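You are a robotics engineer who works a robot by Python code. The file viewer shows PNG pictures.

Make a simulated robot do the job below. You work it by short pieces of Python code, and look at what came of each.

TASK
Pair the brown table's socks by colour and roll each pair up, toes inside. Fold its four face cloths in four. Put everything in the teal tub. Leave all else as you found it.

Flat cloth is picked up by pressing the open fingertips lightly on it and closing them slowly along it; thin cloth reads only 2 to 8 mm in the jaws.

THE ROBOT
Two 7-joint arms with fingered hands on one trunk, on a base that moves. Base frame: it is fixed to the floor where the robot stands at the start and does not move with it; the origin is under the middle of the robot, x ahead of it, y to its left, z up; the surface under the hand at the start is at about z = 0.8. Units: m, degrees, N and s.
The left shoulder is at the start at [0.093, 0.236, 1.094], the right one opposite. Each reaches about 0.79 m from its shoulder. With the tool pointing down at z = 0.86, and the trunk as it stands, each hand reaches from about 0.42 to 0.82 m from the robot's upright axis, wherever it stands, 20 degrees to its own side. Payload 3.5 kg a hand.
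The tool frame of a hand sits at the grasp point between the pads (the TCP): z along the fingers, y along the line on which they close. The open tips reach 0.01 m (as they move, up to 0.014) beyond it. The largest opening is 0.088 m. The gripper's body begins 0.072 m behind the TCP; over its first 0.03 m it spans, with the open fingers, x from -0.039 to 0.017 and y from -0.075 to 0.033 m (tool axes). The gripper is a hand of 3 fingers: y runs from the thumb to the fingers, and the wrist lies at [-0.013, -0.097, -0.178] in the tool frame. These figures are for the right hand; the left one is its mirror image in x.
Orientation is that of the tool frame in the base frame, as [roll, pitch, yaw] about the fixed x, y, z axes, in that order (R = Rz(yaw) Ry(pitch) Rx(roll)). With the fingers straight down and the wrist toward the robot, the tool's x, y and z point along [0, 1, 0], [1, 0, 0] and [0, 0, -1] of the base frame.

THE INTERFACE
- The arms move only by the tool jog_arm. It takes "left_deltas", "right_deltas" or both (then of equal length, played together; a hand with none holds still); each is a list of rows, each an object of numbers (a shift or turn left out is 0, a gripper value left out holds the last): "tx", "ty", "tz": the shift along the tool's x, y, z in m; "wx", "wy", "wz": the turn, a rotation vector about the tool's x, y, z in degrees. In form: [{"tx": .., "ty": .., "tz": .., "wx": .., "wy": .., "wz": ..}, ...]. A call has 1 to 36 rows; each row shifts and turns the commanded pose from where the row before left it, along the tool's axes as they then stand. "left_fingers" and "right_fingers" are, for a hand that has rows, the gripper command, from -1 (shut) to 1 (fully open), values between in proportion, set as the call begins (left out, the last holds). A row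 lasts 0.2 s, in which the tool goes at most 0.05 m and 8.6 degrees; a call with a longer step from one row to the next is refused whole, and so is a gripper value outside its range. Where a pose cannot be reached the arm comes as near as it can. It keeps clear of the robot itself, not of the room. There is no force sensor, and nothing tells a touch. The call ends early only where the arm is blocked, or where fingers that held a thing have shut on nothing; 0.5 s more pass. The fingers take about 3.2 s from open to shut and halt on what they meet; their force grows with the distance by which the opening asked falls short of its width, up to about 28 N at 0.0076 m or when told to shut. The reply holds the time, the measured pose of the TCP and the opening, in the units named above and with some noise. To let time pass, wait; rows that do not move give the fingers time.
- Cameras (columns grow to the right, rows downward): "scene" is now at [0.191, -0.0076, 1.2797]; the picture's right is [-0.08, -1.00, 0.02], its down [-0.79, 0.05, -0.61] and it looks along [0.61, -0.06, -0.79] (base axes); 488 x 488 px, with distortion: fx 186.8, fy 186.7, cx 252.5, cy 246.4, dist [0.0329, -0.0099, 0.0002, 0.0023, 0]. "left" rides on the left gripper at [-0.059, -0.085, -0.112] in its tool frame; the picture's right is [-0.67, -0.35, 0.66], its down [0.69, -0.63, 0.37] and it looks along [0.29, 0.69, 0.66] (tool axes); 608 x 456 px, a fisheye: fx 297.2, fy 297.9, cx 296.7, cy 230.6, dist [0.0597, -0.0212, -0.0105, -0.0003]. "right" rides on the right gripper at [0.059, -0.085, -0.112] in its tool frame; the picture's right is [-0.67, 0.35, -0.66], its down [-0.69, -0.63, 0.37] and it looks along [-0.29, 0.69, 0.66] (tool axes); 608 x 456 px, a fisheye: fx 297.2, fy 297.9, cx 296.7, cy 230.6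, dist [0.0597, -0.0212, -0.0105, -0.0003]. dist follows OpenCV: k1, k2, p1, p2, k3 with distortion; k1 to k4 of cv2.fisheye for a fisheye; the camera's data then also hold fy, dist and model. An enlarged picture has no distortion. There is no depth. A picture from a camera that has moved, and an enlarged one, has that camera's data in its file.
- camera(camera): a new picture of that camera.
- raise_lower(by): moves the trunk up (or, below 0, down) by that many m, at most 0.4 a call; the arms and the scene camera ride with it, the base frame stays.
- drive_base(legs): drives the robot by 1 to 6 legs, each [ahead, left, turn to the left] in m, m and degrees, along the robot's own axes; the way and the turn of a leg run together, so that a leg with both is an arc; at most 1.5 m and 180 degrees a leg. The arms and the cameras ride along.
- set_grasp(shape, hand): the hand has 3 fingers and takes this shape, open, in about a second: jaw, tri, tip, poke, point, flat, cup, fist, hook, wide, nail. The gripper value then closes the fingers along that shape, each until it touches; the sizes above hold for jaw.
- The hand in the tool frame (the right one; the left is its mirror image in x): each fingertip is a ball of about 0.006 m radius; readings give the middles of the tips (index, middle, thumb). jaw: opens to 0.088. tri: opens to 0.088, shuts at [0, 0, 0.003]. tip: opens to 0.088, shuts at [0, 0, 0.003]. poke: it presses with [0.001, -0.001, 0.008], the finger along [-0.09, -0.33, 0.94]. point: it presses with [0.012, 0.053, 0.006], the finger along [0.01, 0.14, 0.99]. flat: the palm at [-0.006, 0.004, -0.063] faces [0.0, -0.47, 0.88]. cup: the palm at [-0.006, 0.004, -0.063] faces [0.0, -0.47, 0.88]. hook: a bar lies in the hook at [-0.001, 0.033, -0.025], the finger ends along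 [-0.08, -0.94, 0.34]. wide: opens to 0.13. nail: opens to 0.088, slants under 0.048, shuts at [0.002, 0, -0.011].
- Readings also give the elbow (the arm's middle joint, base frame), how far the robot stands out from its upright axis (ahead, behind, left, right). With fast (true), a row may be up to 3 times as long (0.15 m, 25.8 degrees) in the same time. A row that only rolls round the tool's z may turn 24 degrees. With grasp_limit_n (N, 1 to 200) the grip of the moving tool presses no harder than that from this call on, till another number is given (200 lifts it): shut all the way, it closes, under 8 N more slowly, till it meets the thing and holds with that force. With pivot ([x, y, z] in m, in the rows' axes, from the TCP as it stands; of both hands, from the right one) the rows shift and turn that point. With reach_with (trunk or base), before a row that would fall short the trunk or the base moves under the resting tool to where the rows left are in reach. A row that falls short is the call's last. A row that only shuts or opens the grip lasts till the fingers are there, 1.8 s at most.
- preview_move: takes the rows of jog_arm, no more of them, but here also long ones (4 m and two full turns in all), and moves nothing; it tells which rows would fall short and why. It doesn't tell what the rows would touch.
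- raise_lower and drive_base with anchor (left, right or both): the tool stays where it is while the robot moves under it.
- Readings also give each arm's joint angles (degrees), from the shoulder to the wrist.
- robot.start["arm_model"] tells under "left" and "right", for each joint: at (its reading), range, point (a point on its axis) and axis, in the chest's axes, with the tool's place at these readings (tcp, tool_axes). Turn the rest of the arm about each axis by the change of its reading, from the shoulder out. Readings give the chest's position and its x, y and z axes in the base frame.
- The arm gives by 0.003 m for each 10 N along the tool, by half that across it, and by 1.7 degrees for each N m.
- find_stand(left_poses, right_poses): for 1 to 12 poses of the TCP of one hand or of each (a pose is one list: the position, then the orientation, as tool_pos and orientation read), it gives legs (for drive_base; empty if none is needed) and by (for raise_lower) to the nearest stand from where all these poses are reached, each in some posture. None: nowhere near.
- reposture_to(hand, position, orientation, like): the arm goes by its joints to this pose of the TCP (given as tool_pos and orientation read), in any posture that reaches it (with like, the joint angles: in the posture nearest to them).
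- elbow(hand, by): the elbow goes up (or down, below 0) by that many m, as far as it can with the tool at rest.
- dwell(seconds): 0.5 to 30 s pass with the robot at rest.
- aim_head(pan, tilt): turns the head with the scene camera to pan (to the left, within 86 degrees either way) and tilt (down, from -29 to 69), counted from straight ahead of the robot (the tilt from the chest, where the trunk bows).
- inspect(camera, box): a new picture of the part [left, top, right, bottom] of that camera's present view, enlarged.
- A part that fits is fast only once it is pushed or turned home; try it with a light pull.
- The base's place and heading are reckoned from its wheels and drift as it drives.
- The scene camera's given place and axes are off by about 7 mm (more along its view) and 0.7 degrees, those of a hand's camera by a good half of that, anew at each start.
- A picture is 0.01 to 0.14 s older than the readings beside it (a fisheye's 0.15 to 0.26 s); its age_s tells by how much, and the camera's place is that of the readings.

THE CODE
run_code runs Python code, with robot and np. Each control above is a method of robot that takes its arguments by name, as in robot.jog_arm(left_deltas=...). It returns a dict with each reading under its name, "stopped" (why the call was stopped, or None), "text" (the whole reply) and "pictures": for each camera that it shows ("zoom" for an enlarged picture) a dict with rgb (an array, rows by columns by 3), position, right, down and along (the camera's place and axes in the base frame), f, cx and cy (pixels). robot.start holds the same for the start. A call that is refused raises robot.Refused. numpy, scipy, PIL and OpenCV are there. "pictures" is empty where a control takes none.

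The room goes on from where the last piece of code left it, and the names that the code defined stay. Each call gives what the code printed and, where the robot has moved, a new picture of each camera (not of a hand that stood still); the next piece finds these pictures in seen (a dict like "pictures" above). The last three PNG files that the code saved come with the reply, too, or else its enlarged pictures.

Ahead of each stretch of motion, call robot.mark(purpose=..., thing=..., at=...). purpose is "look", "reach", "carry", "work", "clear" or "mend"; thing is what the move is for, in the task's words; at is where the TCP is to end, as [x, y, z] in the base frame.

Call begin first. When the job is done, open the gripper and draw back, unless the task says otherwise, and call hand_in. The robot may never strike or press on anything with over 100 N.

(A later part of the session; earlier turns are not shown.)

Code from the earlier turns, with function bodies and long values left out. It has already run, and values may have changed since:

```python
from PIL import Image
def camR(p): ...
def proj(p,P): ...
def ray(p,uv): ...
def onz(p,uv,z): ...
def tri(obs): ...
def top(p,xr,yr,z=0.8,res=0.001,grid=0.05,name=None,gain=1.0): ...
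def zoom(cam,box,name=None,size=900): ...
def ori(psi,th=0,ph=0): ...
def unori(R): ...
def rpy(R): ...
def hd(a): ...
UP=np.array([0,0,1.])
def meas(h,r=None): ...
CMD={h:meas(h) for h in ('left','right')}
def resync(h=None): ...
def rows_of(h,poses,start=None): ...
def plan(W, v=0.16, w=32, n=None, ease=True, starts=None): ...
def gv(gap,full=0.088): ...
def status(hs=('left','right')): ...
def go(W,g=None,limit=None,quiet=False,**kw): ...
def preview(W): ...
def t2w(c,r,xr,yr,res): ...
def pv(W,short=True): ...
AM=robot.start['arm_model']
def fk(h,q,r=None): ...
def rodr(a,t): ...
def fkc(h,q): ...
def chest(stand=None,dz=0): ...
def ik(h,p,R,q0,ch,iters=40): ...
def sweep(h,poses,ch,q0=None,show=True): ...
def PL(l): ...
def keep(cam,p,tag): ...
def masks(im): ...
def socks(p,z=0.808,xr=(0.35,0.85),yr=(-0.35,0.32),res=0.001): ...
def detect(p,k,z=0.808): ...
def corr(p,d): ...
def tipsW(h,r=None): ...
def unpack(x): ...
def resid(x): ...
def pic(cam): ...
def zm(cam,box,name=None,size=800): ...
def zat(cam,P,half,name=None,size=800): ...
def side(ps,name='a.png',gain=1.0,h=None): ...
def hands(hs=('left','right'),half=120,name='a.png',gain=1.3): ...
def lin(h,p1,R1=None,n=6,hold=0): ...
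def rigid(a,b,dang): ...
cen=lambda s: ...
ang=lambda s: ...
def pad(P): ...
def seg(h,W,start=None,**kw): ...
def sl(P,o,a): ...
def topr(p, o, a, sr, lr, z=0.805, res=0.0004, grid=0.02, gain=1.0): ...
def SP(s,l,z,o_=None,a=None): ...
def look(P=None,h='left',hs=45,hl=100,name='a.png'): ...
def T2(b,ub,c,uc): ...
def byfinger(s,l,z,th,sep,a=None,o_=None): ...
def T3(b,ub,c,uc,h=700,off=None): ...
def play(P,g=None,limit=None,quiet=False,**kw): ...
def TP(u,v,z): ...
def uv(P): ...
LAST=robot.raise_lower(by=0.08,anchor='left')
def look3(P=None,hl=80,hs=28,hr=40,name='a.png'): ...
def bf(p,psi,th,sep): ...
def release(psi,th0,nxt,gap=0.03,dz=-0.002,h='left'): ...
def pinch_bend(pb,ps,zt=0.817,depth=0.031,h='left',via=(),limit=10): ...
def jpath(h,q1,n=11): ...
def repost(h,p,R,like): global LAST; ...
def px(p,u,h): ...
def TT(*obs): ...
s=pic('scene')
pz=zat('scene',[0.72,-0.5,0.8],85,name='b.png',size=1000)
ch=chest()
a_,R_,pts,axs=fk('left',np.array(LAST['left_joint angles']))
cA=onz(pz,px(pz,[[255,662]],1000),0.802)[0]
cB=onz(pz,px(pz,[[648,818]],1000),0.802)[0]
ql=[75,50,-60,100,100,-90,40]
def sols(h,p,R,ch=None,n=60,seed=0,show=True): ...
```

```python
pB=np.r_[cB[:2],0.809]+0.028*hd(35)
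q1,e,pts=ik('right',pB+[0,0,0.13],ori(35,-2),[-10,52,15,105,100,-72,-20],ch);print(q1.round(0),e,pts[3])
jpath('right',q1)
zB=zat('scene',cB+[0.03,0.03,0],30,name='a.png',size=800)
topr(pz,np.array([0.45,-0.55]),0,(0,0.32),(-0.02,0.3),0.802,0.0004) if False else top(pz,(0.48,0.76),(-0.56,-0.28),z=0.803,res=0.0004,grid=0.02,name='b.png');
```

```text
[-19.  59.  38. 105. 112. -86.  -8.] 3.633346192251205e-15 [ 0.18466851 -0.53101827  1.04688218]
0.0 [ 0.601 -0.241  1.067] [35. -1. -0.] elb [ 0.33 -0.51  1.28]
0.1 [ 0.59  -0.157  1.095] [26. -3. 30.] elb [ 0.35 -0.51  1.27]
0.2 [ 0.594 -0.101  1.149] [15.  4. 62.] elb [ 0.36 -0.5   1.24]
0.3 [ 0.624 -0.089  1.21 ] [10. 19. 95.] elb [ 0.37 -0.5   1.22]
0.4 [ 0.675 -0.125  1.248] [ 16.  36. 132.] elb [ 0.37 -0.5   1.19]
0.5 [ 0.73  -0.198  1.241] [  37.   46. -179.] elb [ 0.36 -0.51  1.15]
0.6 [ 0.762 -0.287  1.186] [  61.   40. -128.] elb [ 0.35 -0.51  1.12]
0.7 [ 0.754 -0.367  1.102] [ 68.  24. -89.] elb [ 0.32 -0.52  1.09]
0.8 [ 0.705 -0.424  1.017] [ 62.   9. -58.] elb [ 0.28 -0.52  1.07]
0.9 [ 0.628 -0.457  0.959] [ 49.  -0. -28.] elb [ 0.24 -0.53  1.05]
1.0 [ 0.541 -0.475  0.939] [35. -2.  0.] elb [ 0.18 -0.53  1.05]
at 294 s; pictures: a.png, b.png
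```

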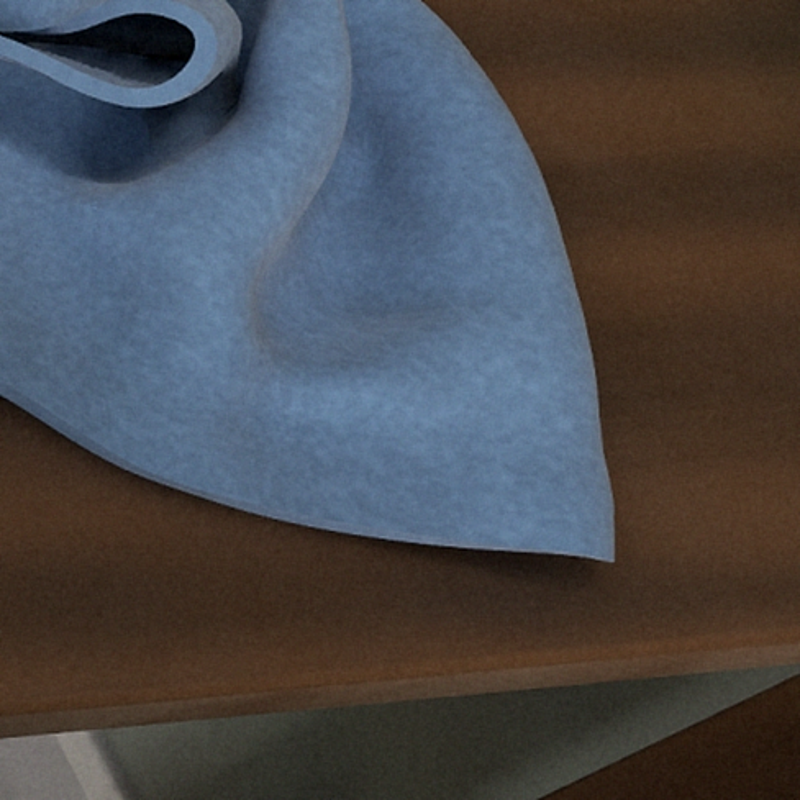

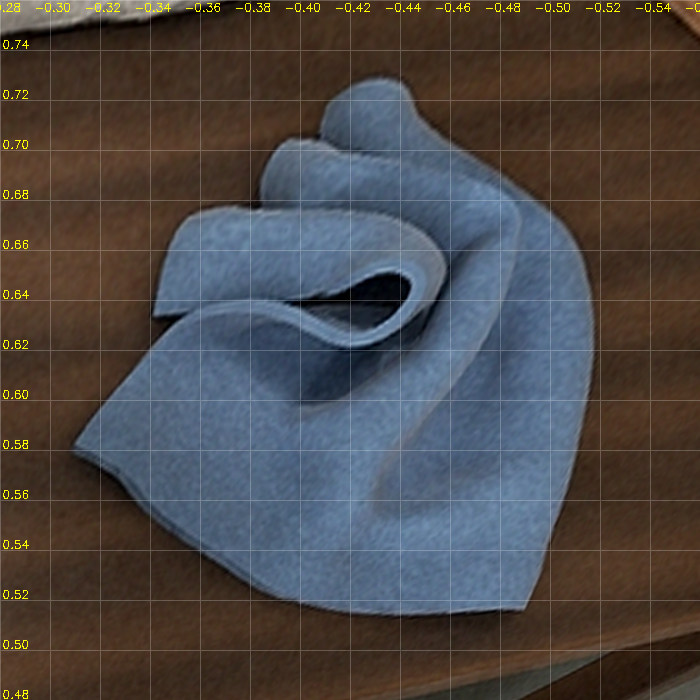

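```python
robot.mark(purpose='reach',thing='blue face cloth',at=[float(x) for x in pB])
try:
    repost('right',pB+[0,0,0.10],ori(35,-2),[-15,56,28,103,106,-78,-15])
except robot.Refused as e: print('REF',e)
print(LAST['right_joint angles'],LAST['right_elbow'],LAST['chest position'])
rB=zat('right',cB,110); sB=zat('scene',cB+[0.03,0.03,0],40)
side([rB,sB],'a.png',1.2)
```

```text
right pos [ 0.5406 -0.4752  0.9093] ypr [34.7 -2.  -0. ] err mm [-0.2 -0.5  0.3] deg 0.3 gap 0.0286 tips [[0.005, 0.0212, 0.0029], [-0.0098, 0.0217, 0.0038], [-0.001, -0.0217, 0.0029]] elb [0.176, -0.532, 1.052] q [-22, 60, 34, 104, 110, -78, -13]
t 297.9 stopped None
[-21.8, 59.7, 33.7, 103.7, 109.6, -77.9, -12.7] [0.176, -0.532, 1.052] [0.1033, -0.0304, 1.178]
at 298 s; pictures: scene, right, a.png
```

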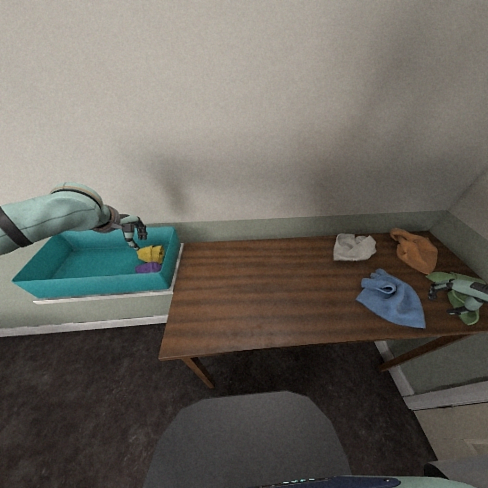

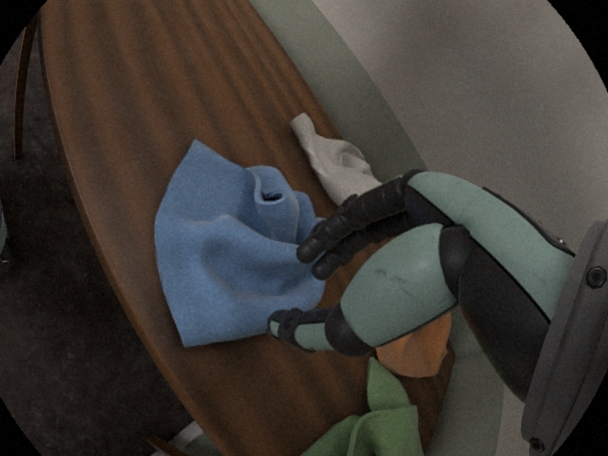

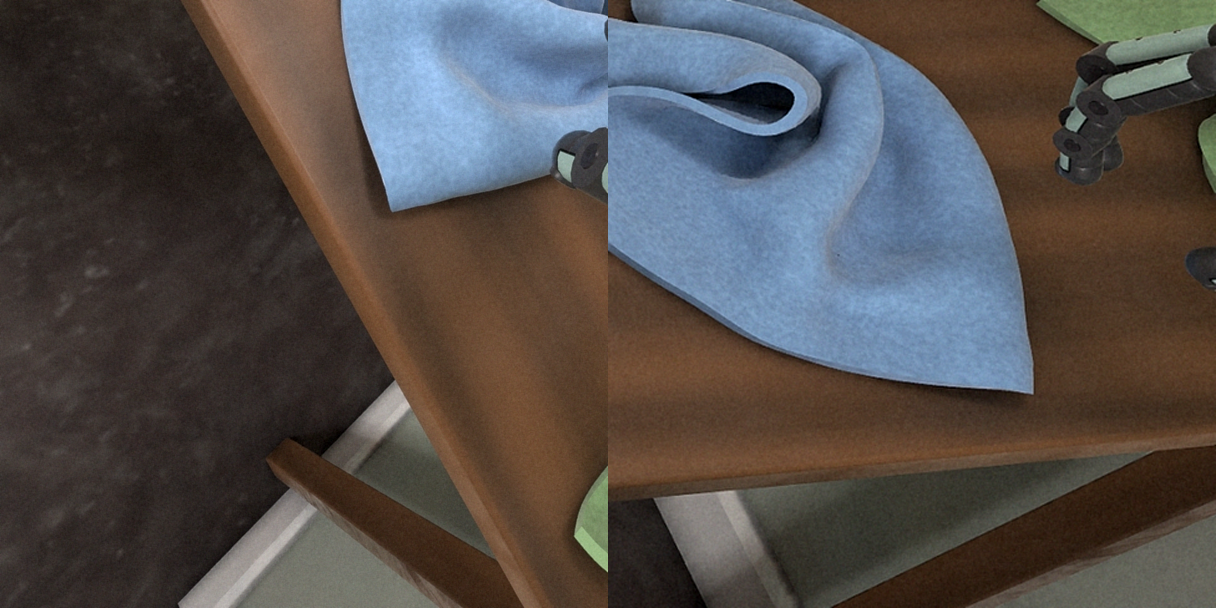

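```python
print(TT((rB,(393,211),608),(sB,(425,393),608)))
print(onz(rB,px(rB,[[393,211]],608),0.803),onz(sB,px(sB,[[425,393]],608),0.803))
rr=zat('right',[0.6,-0.42,0.81],130,name='a.png',size=900)
top(rr,(0.48,0.76),(-0.56,-0.28),z=0.803,res=0.0004,grid=0.02,name='b.png');
```

```text
(array([ 0.51538586, -0.48766433,  0.80577306]), np.float64(0.0002818149319785487))
[[ 0.51681632 -0.48782093  0.803     ]] [[ 0.51645396 -0.48994248  0.803     ]]
at 298 s; pictures: a.png, b.png
```

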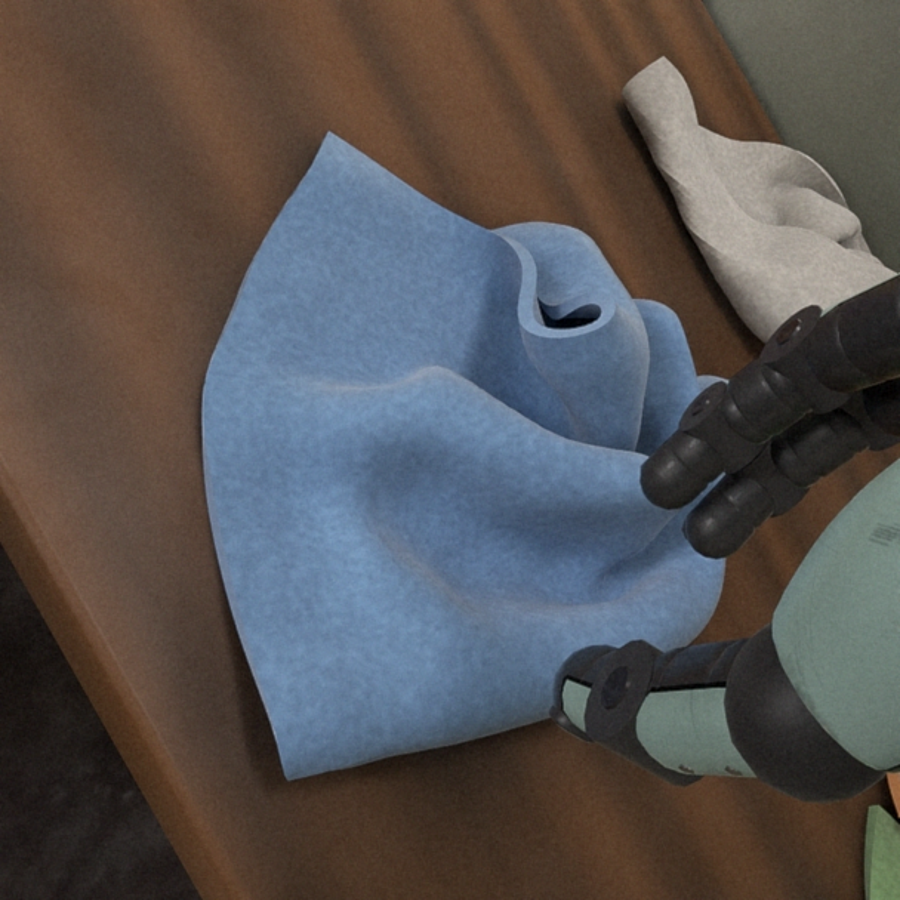

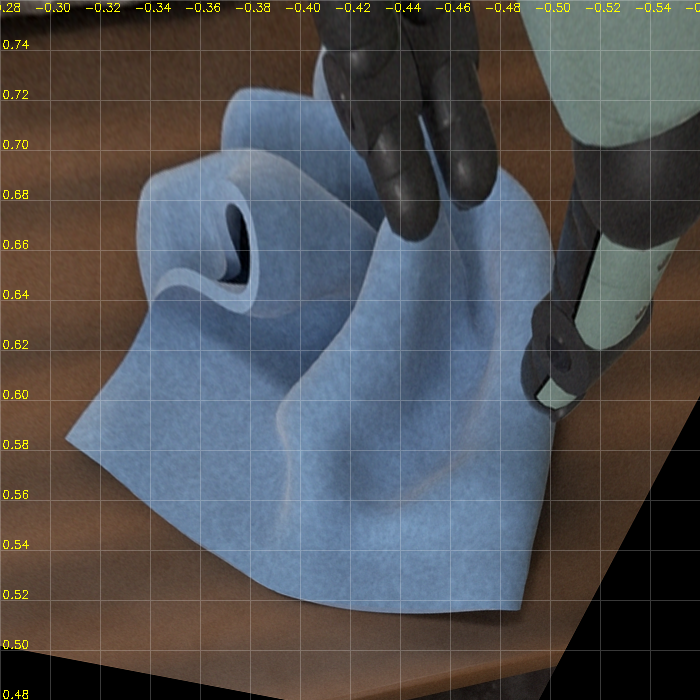

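```python
def cpose(c,ps,inset=0.007,gap=0.029,z=0.8098,th=-2):
    sep=gap+0.0145
    return np.r_[c[:2],z]+(inset+sep/2)*hd(ps),ori(ps,th)
def closeP(h,gap=0.029,keep=1.0,th1=-5,dz=0.0005,n=5):
    p0,Ra=CMD[h]; ps,th,ph=unori(Ra)
    P=[(p0+keep*(gap-0.002)/2*hd(ps)*k/n+UP*dz*k/n,ori(ps,th+(th1-th)*k/n,ph)) for k in range(1,n+1)]
    return P+[P[-1]]
def sepn(h):
    t=np.array(LAST[h+'_fingertips']); return (np.linalg.norm(t[:2]-t[2],axis=1)*1000).round(1),LAST[h+'_finger_gap']
cB=np.array([0.5155,-0.488,0.803])
p,R=cpose(cB,39)
robot.mark(purpose='reach',thing='blue face cloth',at=[float(x) for x in p])
go({'right':[(p+UP*0.025,R),(p,R)]},v=[0.12,0.06])
play({'right':closeP('right')},g={'right':-1},limit=12)
print(sepn('right'))
_=look(h='right')
```

```text
right pos [ 0.5379 -0.4696  0.8139] ypr [38.8 -2.1 -0.1] err mm [0.1 0.3 4.1] deg 0.2 gap 0.0286 tips [[0.005, 0.0212, 0.0029], [-0.0088, 0.021, 0.003], [-0.001, -0.0217, 0.0029]] elb [0.18, -0.504, 1.001] q [-16, 50, 24, 94, 104, -74, -28]
t 299.6 stopped None
wall 5 s
right pos [ 0.5491 -0.4604  0.8146] ypr [38.8 -4.9 -0.1] err mm [0.8 1.  4.3] deg 0.2 gap 0.0038 tips [[0.0062, 0.0017, 0.0042], [-0.0084, 0.0036, 0.0025], [-0.0011, -0.0179, 0.0032]] elb [0.1849, -0.499, 0.994] q [-14, 49, 24, 94, 104, -73, -30]
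t 301.2 stopped None
wall 11 s
(array([20.9, 22.7]), 0.0038)
at 301 s; pictures: scene, right, a.png
```

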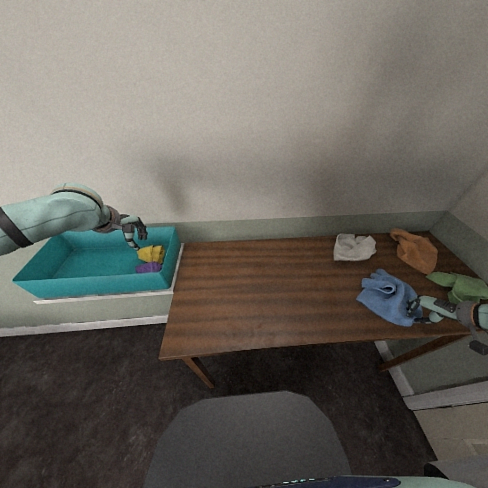

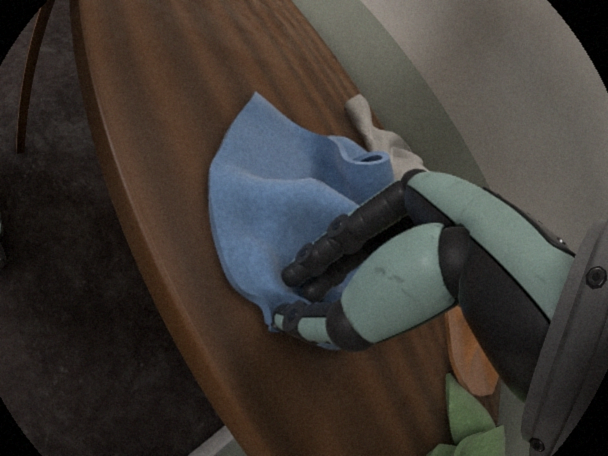

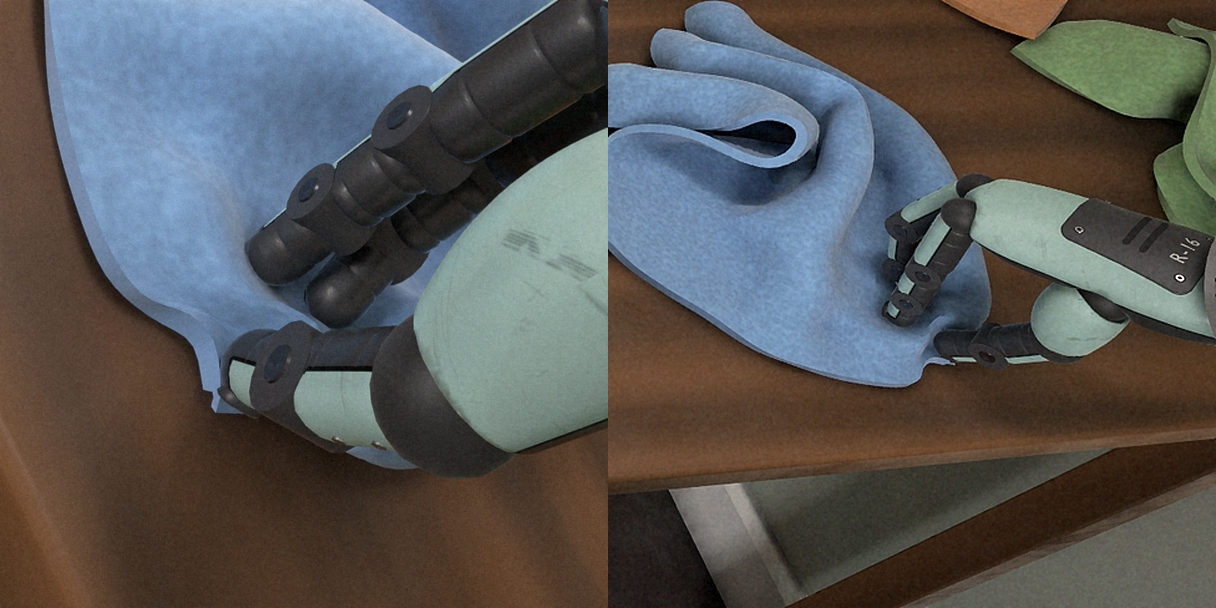

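```python
robot.mark(purpose='carry',thing='blue face cloth',at=[float(x) for x in TP(0.25,-0.2,1.14)])
p0,R0_=CMD['right']
P=lin('right',p0+UP*0.005,n=2,hold=1)
P+=seg('right',[(p0+UP*0.03+0.005*hd(39),ori(39,-5)),(p0+UP*0.09+0.03*hd(50),ori(39,-5))],start=P[-1],v=0.1)
play({'right':P})
print(sepn('right'))
_=look(h='right')
```

```text
right pos [ 0.5674 -0.4388  0.901 ] ypr [38.8 -4.8  0. ] err mm [-0.2 -0.4  0.7] deg 0.3 gap 0.0 tips [[0.0068, -0.0012, 0.0021], [-0.0086, -0.0003, 0.0031], [0.0001, -0.0133, 0.0033]] elb [0.201, -0.526, 1.038] q [-15, 59, 27, 103, 108, -76, -14]
t 303.4 stopped None
wall 14 s
(array([13.9, 15.6]), 0.0)
at 303 s; pictures: scene, right, a.png
```

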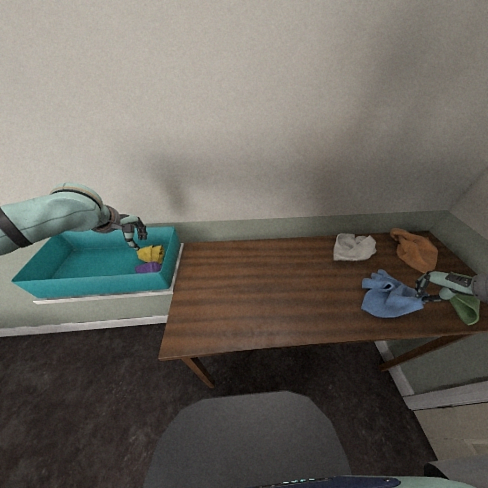

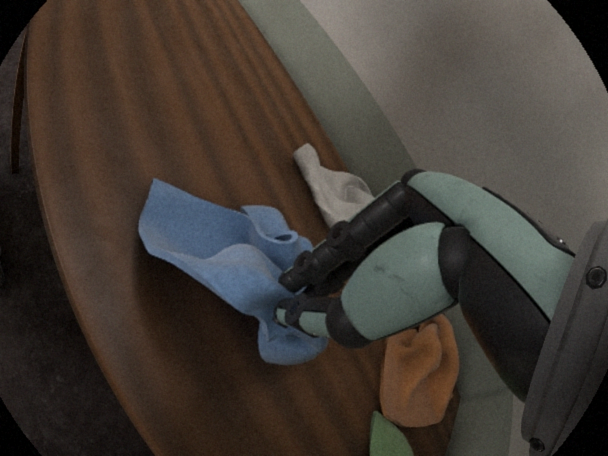

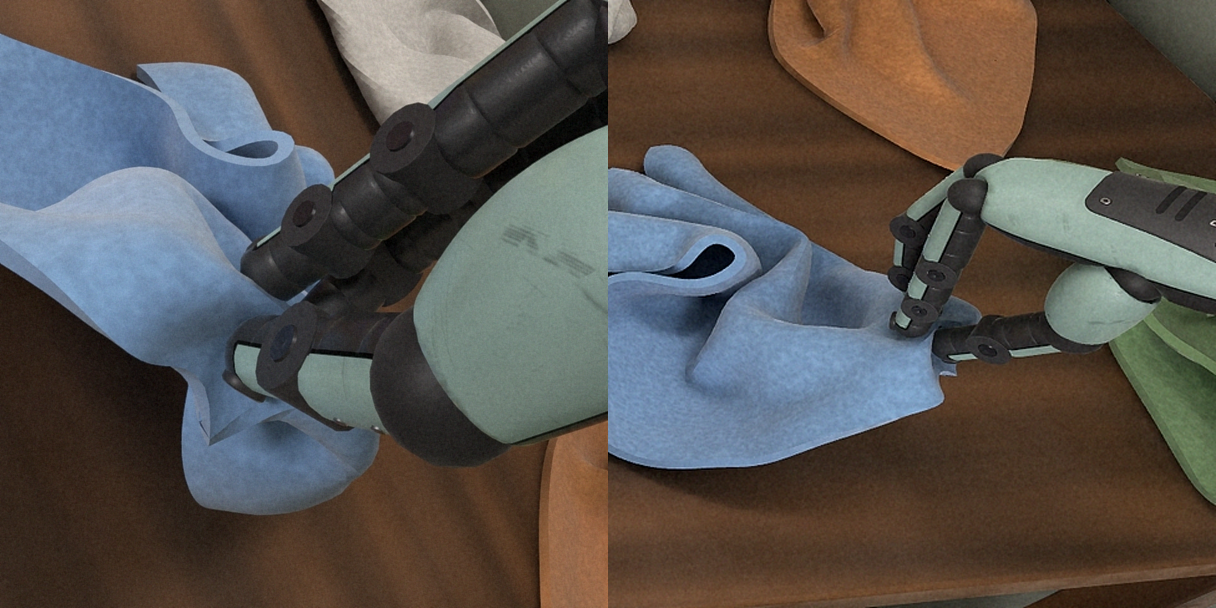

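```python
W={'right':[(np.array([0.585,-0.40,1.0]),ori(40,-8)),(TP(0.19,-0.48,1.13),ori(44,-10)),(TP(0.27,-0.24,1.16),ori(50,-10))],
   'left':[(TP(0.25,0.03,1.0),ori(0,0)),(TP(0.22,0.01,0.99),ori(-12,0)),(TP(0.2,-0.02,0.98),ori(-25,0))]}
P=plan(W,v=0.18)
print(pv(P)[:300])
play(P)
print(sepn('right'))
Pm=TP(0.27,-0.24,0.99)
sH=zat('scene',Pm,70); lH=pic('left')
side([sH,lH],'a.png',1.2,h=700)
```

```text
every row is in reach
right pos [0.6435 0.0846 1.1604] ypr [ 50.  -10.1  -0.1] err mm [0.4 0.7 0.4] deg 0.1 gap 0.0 tips [[0.0061, -0.001, 0.0034], [-0.01, -0.001, 0.0035], [0.0006, -0.0141, 0.0022]] elb [0.514, -0.276, 1.198] q [88, 41, -46, 95, 92, -90, 58]
left pos [0.5248 0.2825 0.9801] ypr [-25.    0.    0.1] err mm [-0.6 -0.   0.1] deg 0.1 gap 0.0338 tips [[-0.0043, 0.0217, 0.0039], [0.0094, 0.0214, 0.0032], [-0.0001, -0.0225, 0.0022]] elb [0.206, 0.5, 1.185] q [65, 78, -60, 118, 91, -59, 37]
t 308.3 stopped None
wall 27 s
(array([14.3, 16.9]), 0.0)
at 309 s; pictures: scene, right, left, a.png
```

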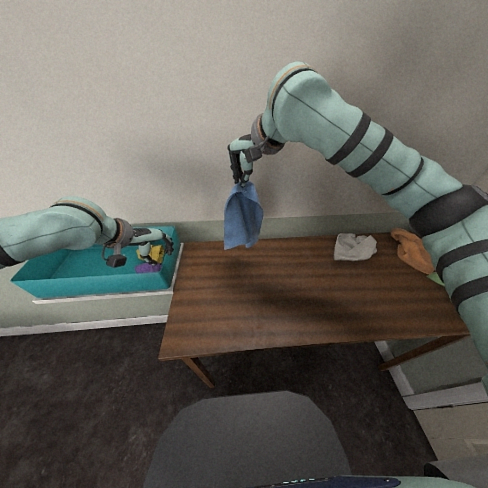

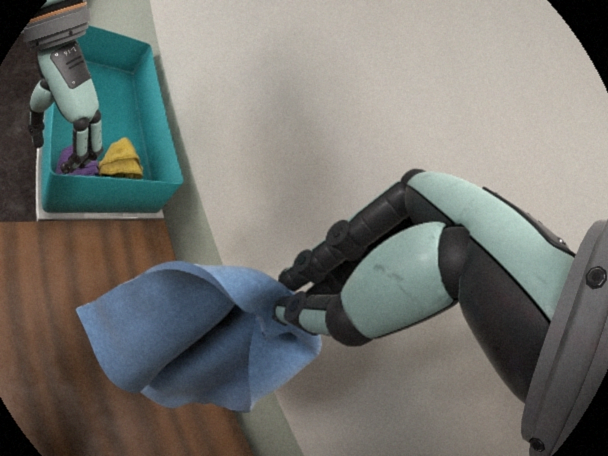

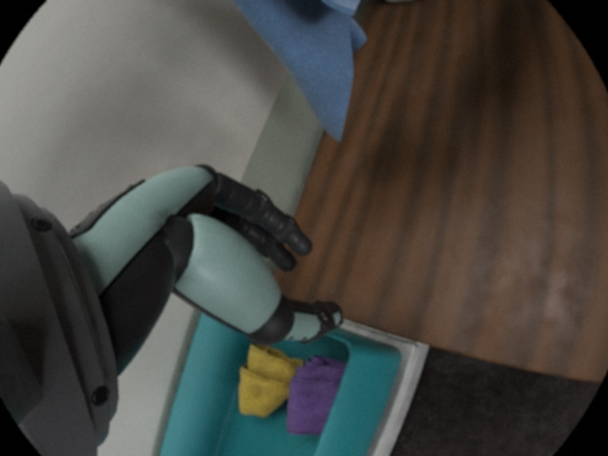

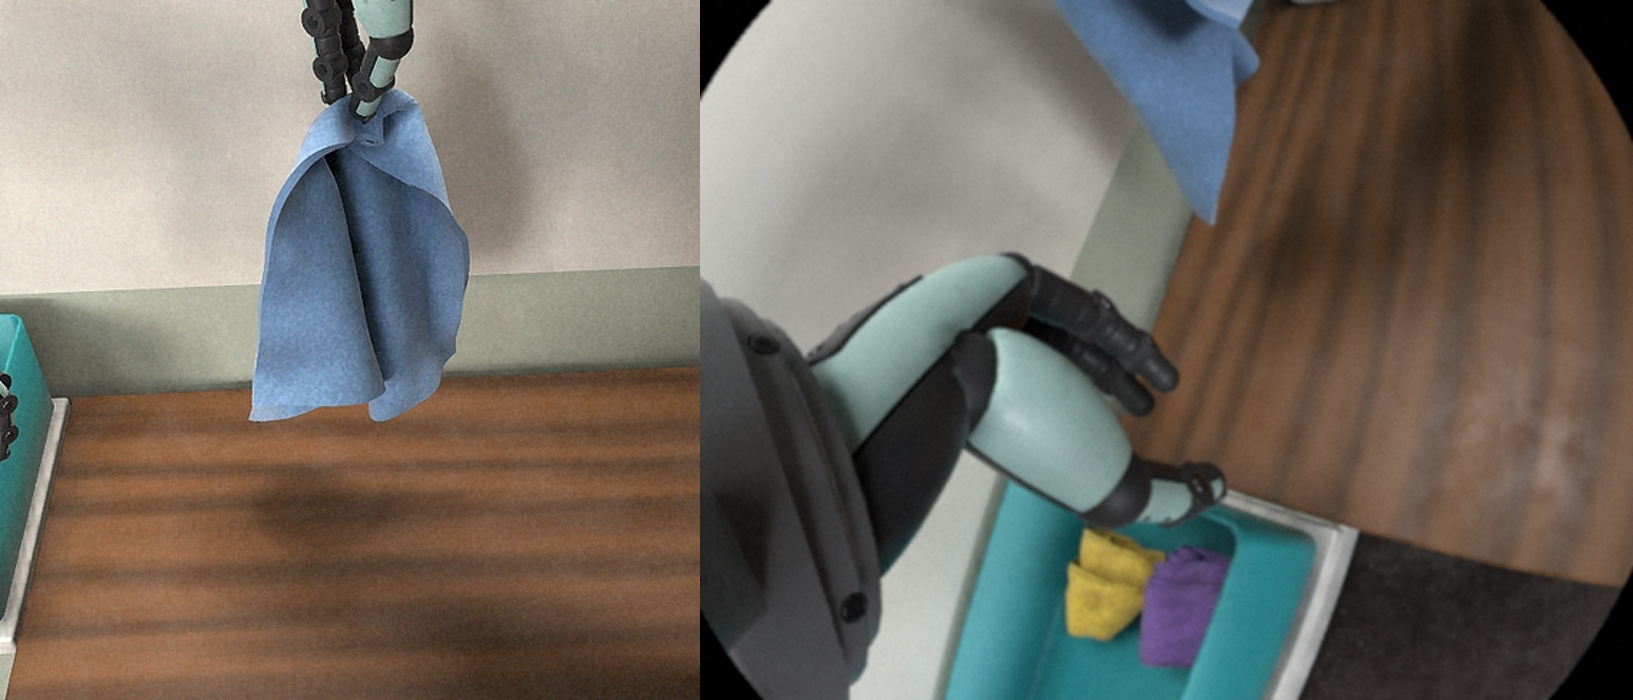

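```python
rH=zm('right',[50,180,330,456]); lZ=zm('left',[200,0,440,200]); sH=zat('scene',TP(0.27,-0.22,1.0),50)
side([sH,rH],'a.png',1.25,h=800); side([lZ],'b.png',1.3)
print([p['rgb'].shape for p in (sH,rH,lZ)])
```

```text
[(488, 488, 3), (608, 608, 3), (608, 608, 3)]
at 312 s; pictures: a.png, b.png
```

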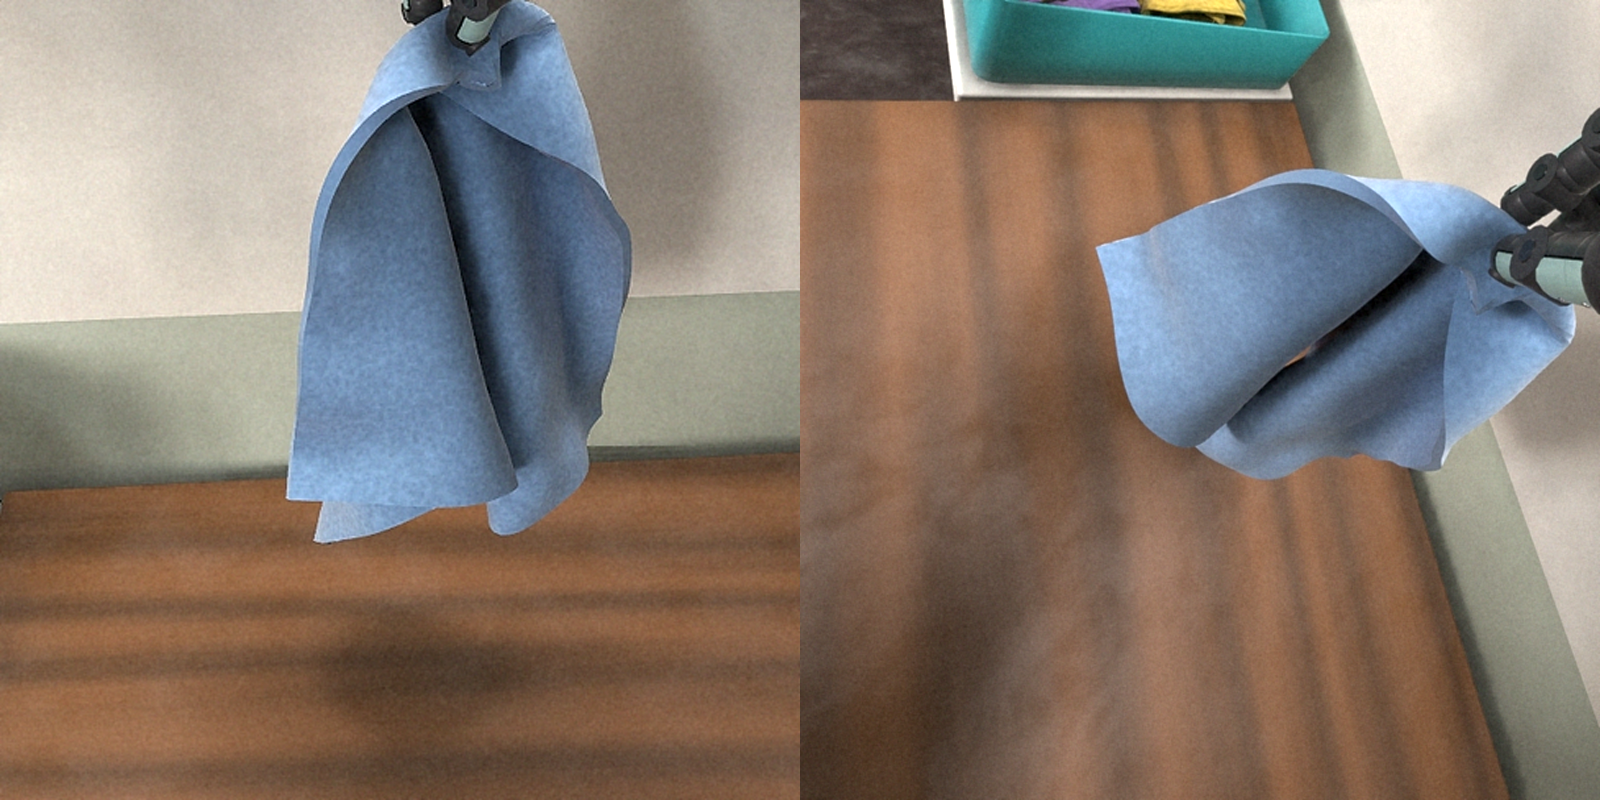

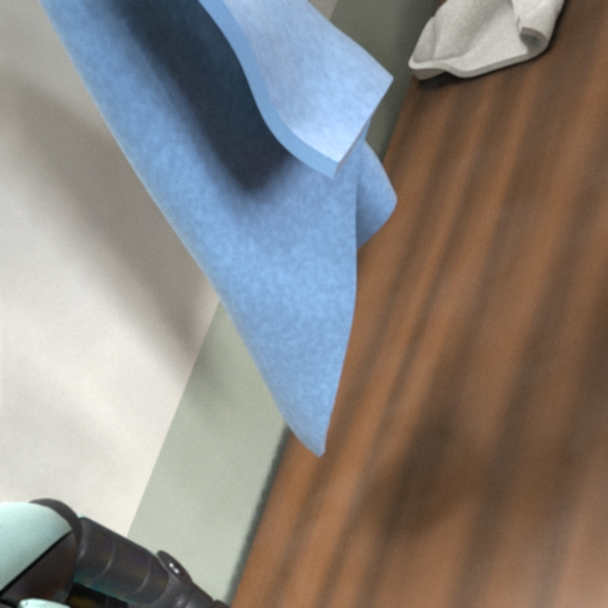

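```python
A3,e=TT((sH,(288,498),800),(rH,(297,247),800),(lZ,(335,172),608));print('A',A3,e,uv(A3))
C3,e=TT((sH,(314,542),800),(lZ,(322,455),608));print('C',C3,e,uv(C3))
D3,e=TT((sH,(601,415),800),(rH,(641,468),800));print('D',D3,e,uv(D3))
B3,e=TT((sH,(499,88),800),(rH,(678,314),800));print('B',B3,e,uv(B3))
E3,e=TT((sH,(515,488),800),(rH,(392,447),800),(lZ,(392,80),608));print('E',E3,e,uv(E3))
print(meas('right')[0])
for X in (A3,C3,D3): print(np.linalg.norm(X-meas('right')[0]))
```

```text
A [0.57004105 0.12761726 1.01177409] 0.0012511636818303092 [[ 0.209 -0.181]]
C [0.65538956 0.15176221 0.89319338] 0.001461315486172381 [[ 0.297 -0.177]]
D [0.77314751 0.02060772 0.89995955] 0.02341276403161497 [[ 0.383 -0.331]]
B [0.63749113 0.0647631  1.13391646] 0.00012477620679665684 [[ 0.26  -0.257]]
E [0.60692649 0.05378245 0.9908744 ] 0.00277862207102313 [[ 0.228 -0.261]]
[0.6435 0.0846 1.1604]
0.17127861367564917
0.27577437273801225
0.297880376117614
at 312 s; pictures: none, as the robot has not moved
```

```python
RA=ori(25,0,-80); G=A3+0.018*RA[:,2]+UP*0.02
pre=G-0.055*RA[:,2]
P=plan({'left':[(pre,RA)]},v=0.15,w=38)
_=sweep('left',P['left'][::2]+[(G,RA)],chest())
print(pv(P)[:400],len(P['left']))
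```

```text
l [0.526 0.278 0.982] [-23.  -1.  -3.] err 0.000 [64, 77, -59, 116, 92, -57, 38] elb [0.21 0.5  1.18] wr [0.44 0.34 1.16]
l [0.531 0.259 0.991] [-16.  -6. -15.] err 0.000 [60, 78, -55, 116, 93, -48, 43] elb [0.2  0.5  1.17] wr [0.44 0.35 1.15]
l [0.536 0.24  1.   ] [ -8.  -8. -27.] err 0.000 [56, 77, -53, 117, 91, -39, 50] elb [0.19 0.5  1.16] wr [0.43 0.35 1.14]
l [0.54  0.222 1.009] [  0.  -9. -40.] err 0.000 [51, 76, -50, 118, 84, -31, 62] elb [0.19 0.5  1.14] wr [0.42 0.35 1.12]
l [0.545 0.203 1.018] [  8.  -8. -53.] err 0.000 [43, 72, -44, 120, 69, -26, 80] elb [0.18 0.5  1.11] wr [0.41 0.33 1.1 ]
l [0.549 0.184 1.027] [ 16.  -6. -65.] err 0.000 [32, 61, -31, 122, 58, -31, 95] elb [0.17 0.48 1.04] wr [0.4  0.32 1.08]
l [0.554 0.165 1.036] [ 23.  -1. -77.] err 0.000 [22, 42, -20, 124, 51, -40, 100] elb [0.16 0.42 0.96] wr [0.39 0.29 1.06]
l [0.578 0.112 1.029] [ 25.   0. -80.] err 0.000 [23, 24, -20, 120, 44, -47, 98] elb [0.18 0.34 0.91] wr [0.41 0.23 1.05]
every row is in reach 14
at 314 s; pictures: scene
```

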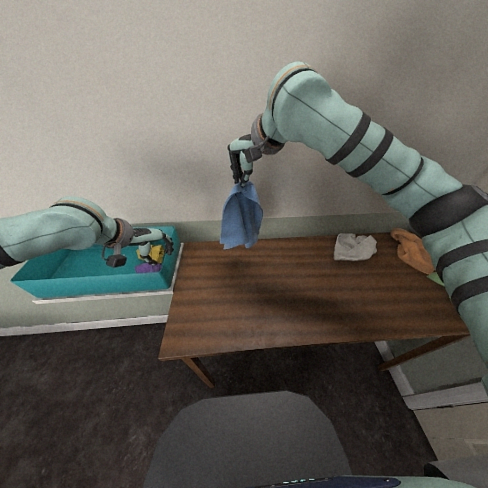

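```python
q1,e,pts=ik('left',pre,RA,[15,35,-10,124,51,-50,95],chest());print(q1.round(0),e,pts[3])
jpath('left',q1,6)
robot.mark(purpose='reach',thing='blue face cloth',at=[float(x) for x in G])
repost('left',pre,RA,q1)
lZ=zat('left',G,110); rH=zat('right',G,90); sH=zat('scene',G,40)
side([lZ,rH,sH],'a.png',1.25,h=600)
```

```text
[ 18.  29. -13. 124.  56. -48.  92.] 1.4507149151717973e-13 [0.15484798 0.36514021 0.91787717]
0.0 [0.521 0.282 0.983] [-25.  -0.   0.] elb [0.21 0.5  1.18]
0.2 [0.528 0.211 0.975] [-22.  -6. -12.] elb [0.22 0.49 1.13]
0.4 [0.532 0.155 0.983] [-14. -11. -27.] elb [0.23 0.47 1.07]
0.6 [0.538 0.124 1.003] [ -2. -12. -45.] elb [0.21 0.44 1.01]
0.8 [0.547 0.126 1.026] [ 11.  -9. -63.] elb [0.19 0.41 0.96]
1.0 [0.555 0.161 1.038] [ 25.   0. -80.] elb [0.15 0.37 0.92]
left pos [0.5547 0.1607 1.0383] ypr [ 25.    0.2 -80.2] err mm [0.1 0.1 0.1] deg 0.3 gap 0.0335 tips [[-0.0043, 0.0217, 0.0039], [0.0094, 0.0214, 0.0032], [-0.0001, -0.0225, 0.0022]] elb [0.177, 0.471, 1.036] q [33, 59, -39, 126, 17, -29, 144]
t 316.5 stopped None
at 317 s; pictures: scene, left, a.png
```

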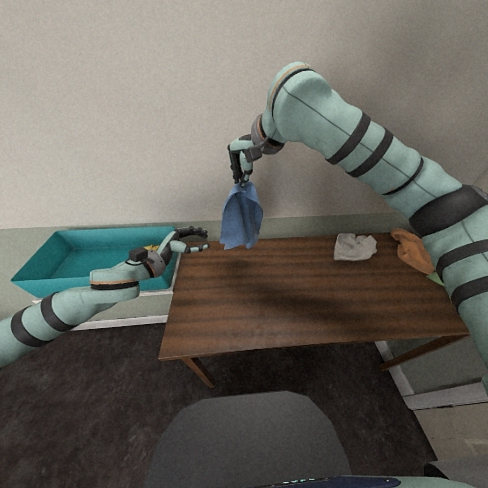

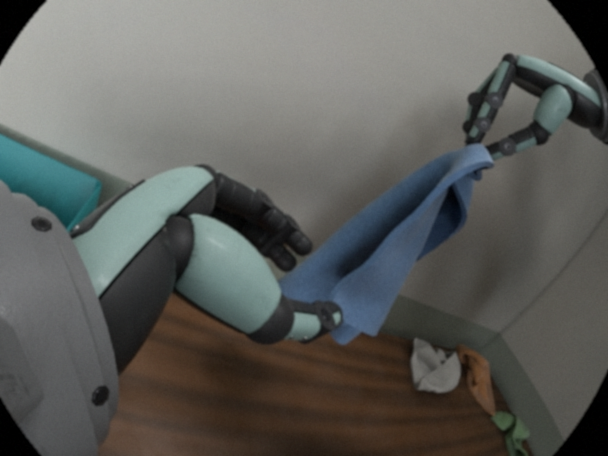

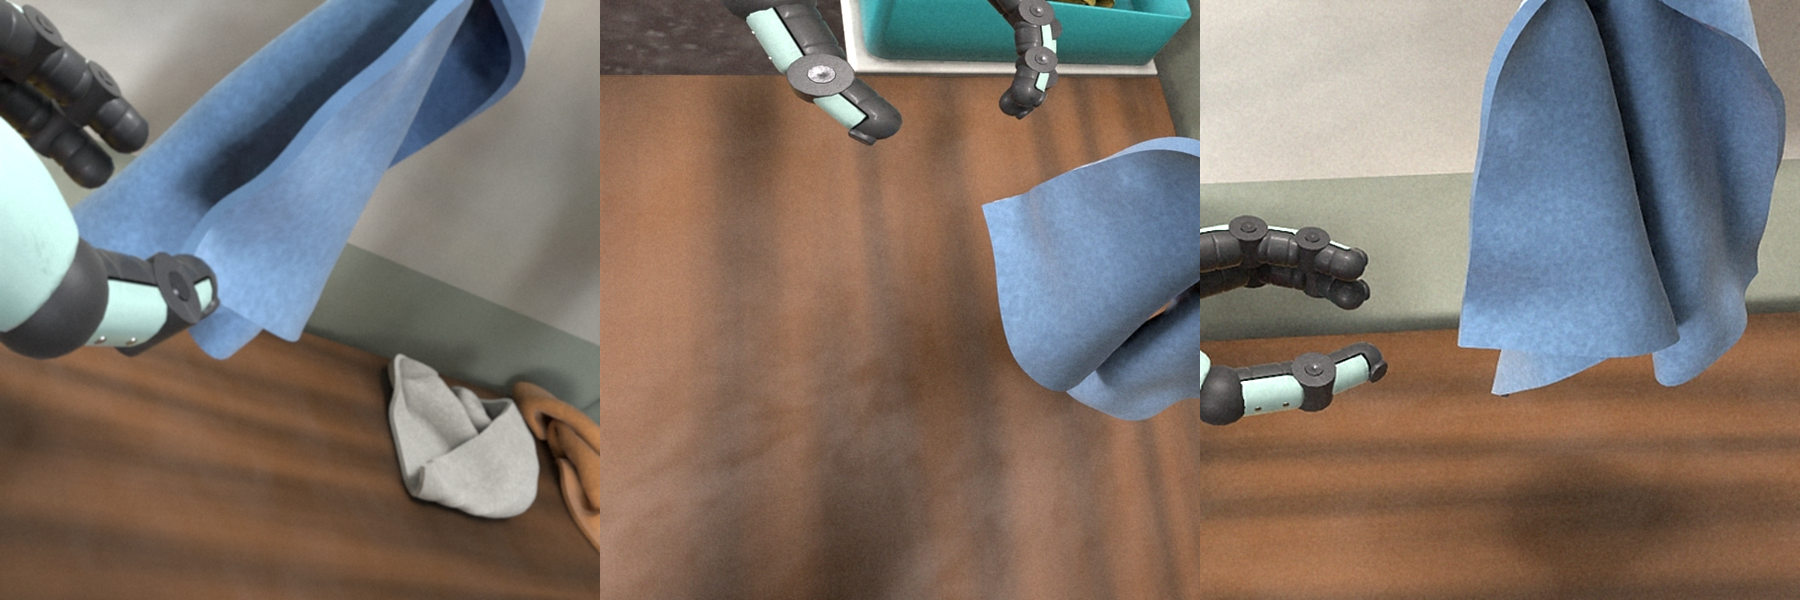

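```python
def curve(p1,l1,h1,p2,l2,h2):
    l2=np.array(l2,float); t=np.linspace(0,len(l2)-1,200); L=np.c_[np.interp(t,range(len(l2)),l2[:,0]),np.interp(t,range(len(l2)),l2[:,1])]
    out=[]
    for u in l1:
        r=[TT((p1,u,h1),(p2,w,h2)) for w in L]; k=int(np.argmin([b for a,b in r])); out.append(np.r_[r[k][0],r[k][1]])
    return np.array(out)
A3,e=TT((rH,(383,205),600),(sH,(259,346),600));print(A3,e)
print(curve(lZ,[(192,243),(215,210),(275,165),(320,100)],600,sH,[(259,346),(264,290),(270,230),(275,170),(290,100),(305,40)],600).round(4))
print(curve(rH,[(392,260),(400,330),(425,372),(465,390)],600,sH,[(259,346),(300,347),(370,355),(430,355),(478,340)],600).round(4))
print(tipsW('left').round(4))
```

```text
[0.56972456 0.12818178 1.01400684] 0.00014627868795862484
[[5.7990e-01 1.2920e-01 1.0202e+00 1.0000e-04]
 [5.8470e-01 1.2820e-01 1.0307e+00 1.0000e-04]
 [5.8430e-01 1.2410e-01 1.0525e+00 0.0000e+00]
 [5.9330e-01 1.2230e-01 1.0727e+00 1.0000e-04]]
[[5.7530e-01 1.0650e-01 1.0099e+00 0.0000e+00]
 [5.8100e-01 8.0100e-02 1.0054e+00 1.0000e-04]
 [5.9150e-01 6.3700e-02 1.0001e+00 1.0000e-04]
 [6.0920e-01 5.4300e-02 9.8900e-01 5.0000e-04]]
[[0.5763 0.1657 1.0418]
 [0.5747 0.1683 1.0284]
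 [0.5352 0.1492 1.0381]]
at 317 s; pictures: none, as the robot has not moved
```

```python
RA=ori(22,0,-78); G=np.array([0.5845,0.1095,1.031])
robot.mark(purpose='reach',thing='blue face cloth',at=[float(x) for x in G])
go({'left':[(G-0.035*RA[:,2]+0.002*hd(22),RA),(G,RA)]},v=0.08)
play({'left':[CMD['left']]},g={'left':-1},limit=12)
print(sepn('left'))
lZ=zat('left',G,90); rH=zat('right',G,90); sH=zat('scene',G,40)
side([lZ,rH,sH],'a.png',1.25,h=600)
```

```text
left pos [0.5849 0.1096 1.0312] ypr [ 22.2   0.  -78.1] err mm [0.4 0.1 0.2] deg 0.2 gap 0.0335 tips [[-0.0043, 0.0217, 0.0039], [0.0094, 0.0214, 0.0032], [-0.0001, -0.0225, 0.0022]] elb [0.229, 0.443, 1.026] q [42, 50, -46, 120, 20, -33, 141]
t 317.9 stopped None
wall 3 s
left pos [0.5847 0.1099 1.0314] ypr [ 22.2   0.  -78.1] err mm [0.2 0.4 0.4] deg 0.2 gap 0.0 tips [[-0.0048, 0.0046, 0.0039], [0.0105, 0.0023, 0.0048], [0.0, -0.0079, 0.0047]] elb [0.229, 0.443, 1.026] q [42, 50, -46, 120, 20, -33, 141]
t 319.8 stopped None
wall 4 s
(array([13.4, 14.6]), 0.0)
at 320 s; pictures: scene, left, a.png
```

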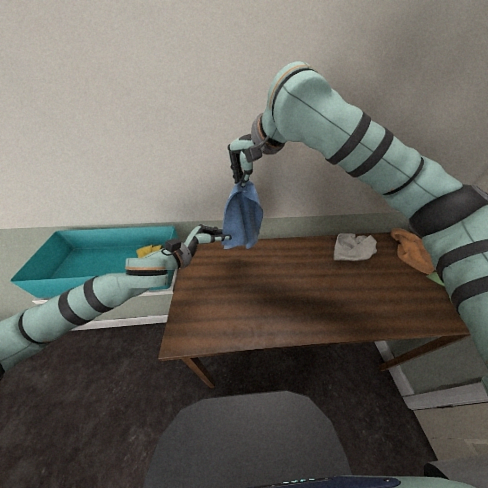

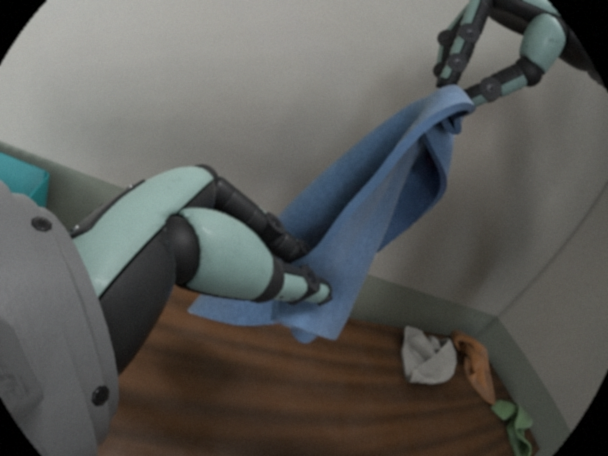

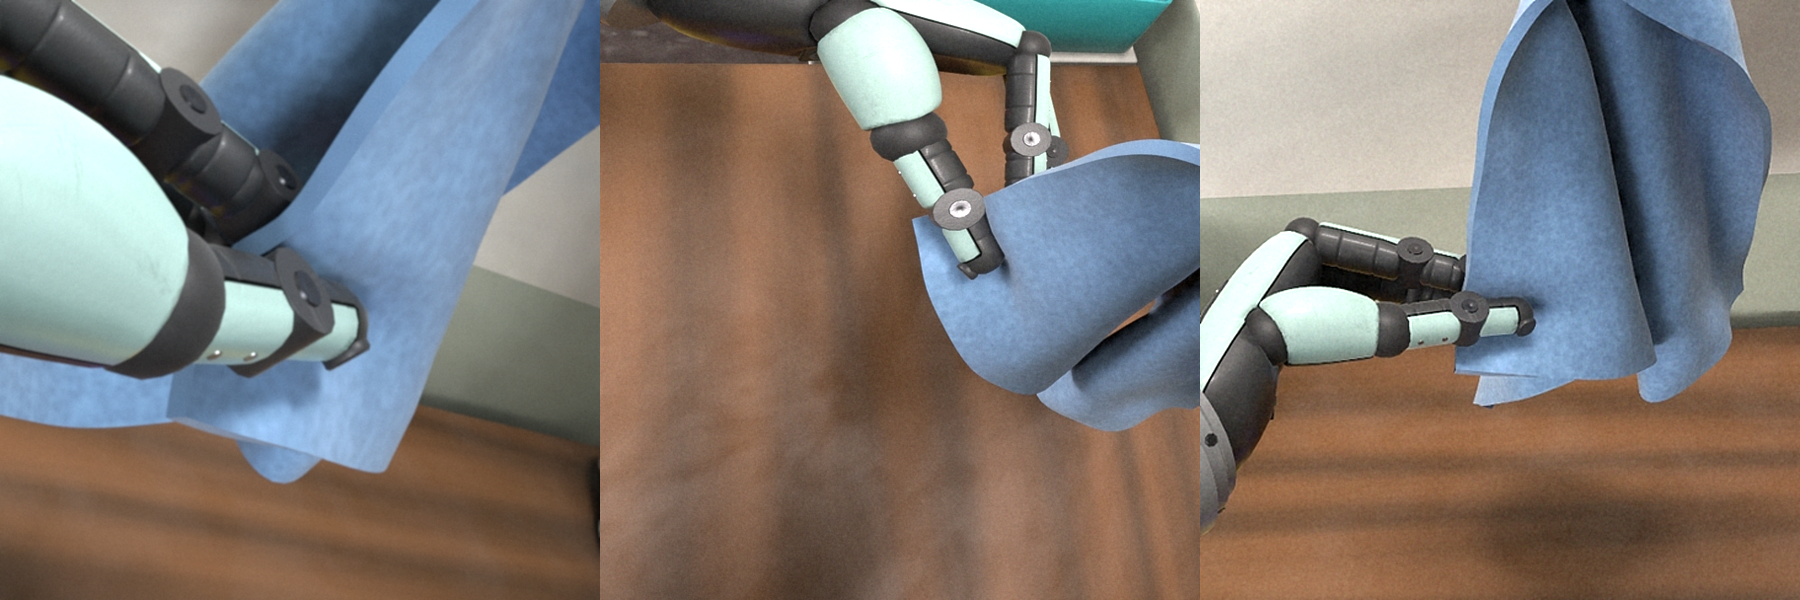

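```python
W={'right':[(TP(0.235,-0.285,1.125),ori(50,-8)),(TP(0.17,-0.315,1.06),ori(48,-5))],
   'left':[(TP(0.20,-0.175,1.045),ori(17,0,-48)),(TP(0.17,-0.155,1.06),ori(10,0,-18))]}
P=plan(W,v=0.1,w=30)
print([round(float(np.linalg.norm(a[0]-b[0])),3) for a,b in zip(P['left'],P['right'])]); print(pv(P)[:300])
robot.mark(purpose='work',thing='blue face cloth',at=[float(x) for x in TP(0.17,-0.315,1.06)])
play(P)
print(sepn('left'),sepn('right'))
sH=zat('scene',TP(0.17,-0.235,0.98),65); side([sH],'a.png',1.2,h=900)
```

```text
[0.143, 0.141, 0.14, 0.139, 0.139, 0.14, 0.142, 0.144, 0.147, 0.151, 0.157, 0.16]
every row is in reach
right pos [ 0.5619 -0.0115  1.0605] ypr [48.2 -5.2  0.2] err mm [-0.6  0.2  0.5] deg 0.3 gap 0.0 tips [[0.0061, 0.0005, 0.0032], [-0.01, -0.001, 0.0035], [0.0006, -0.0132, 0.0026]] elb [0.481, -0.38, 1.151] q [70, 57, -46, 126, 89, -90, 71]
left pos [0.5262 0.1417 1.0599] ypr [  9.9   0.4 -18.1] err mm [-0.3 -2.5 -0.1] deg 0.4 gap 0.0 tips [[-0.0048, 0.0046, 0.0039], [0.0112, -0.0008, 0.0038], [-0.0009, -0.0063, 0.0033]] elb [0.29, 0.448, 1.25] q [94, 66, -75, 128, 84, -76, 117]
t 323.2 stopped None
wall 8 s
(array([11.6, 13.3]), 0.0) (array([14.8, 16.2]), 0.0)
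at 323 s; pictures: scene, right, left, a.png
```

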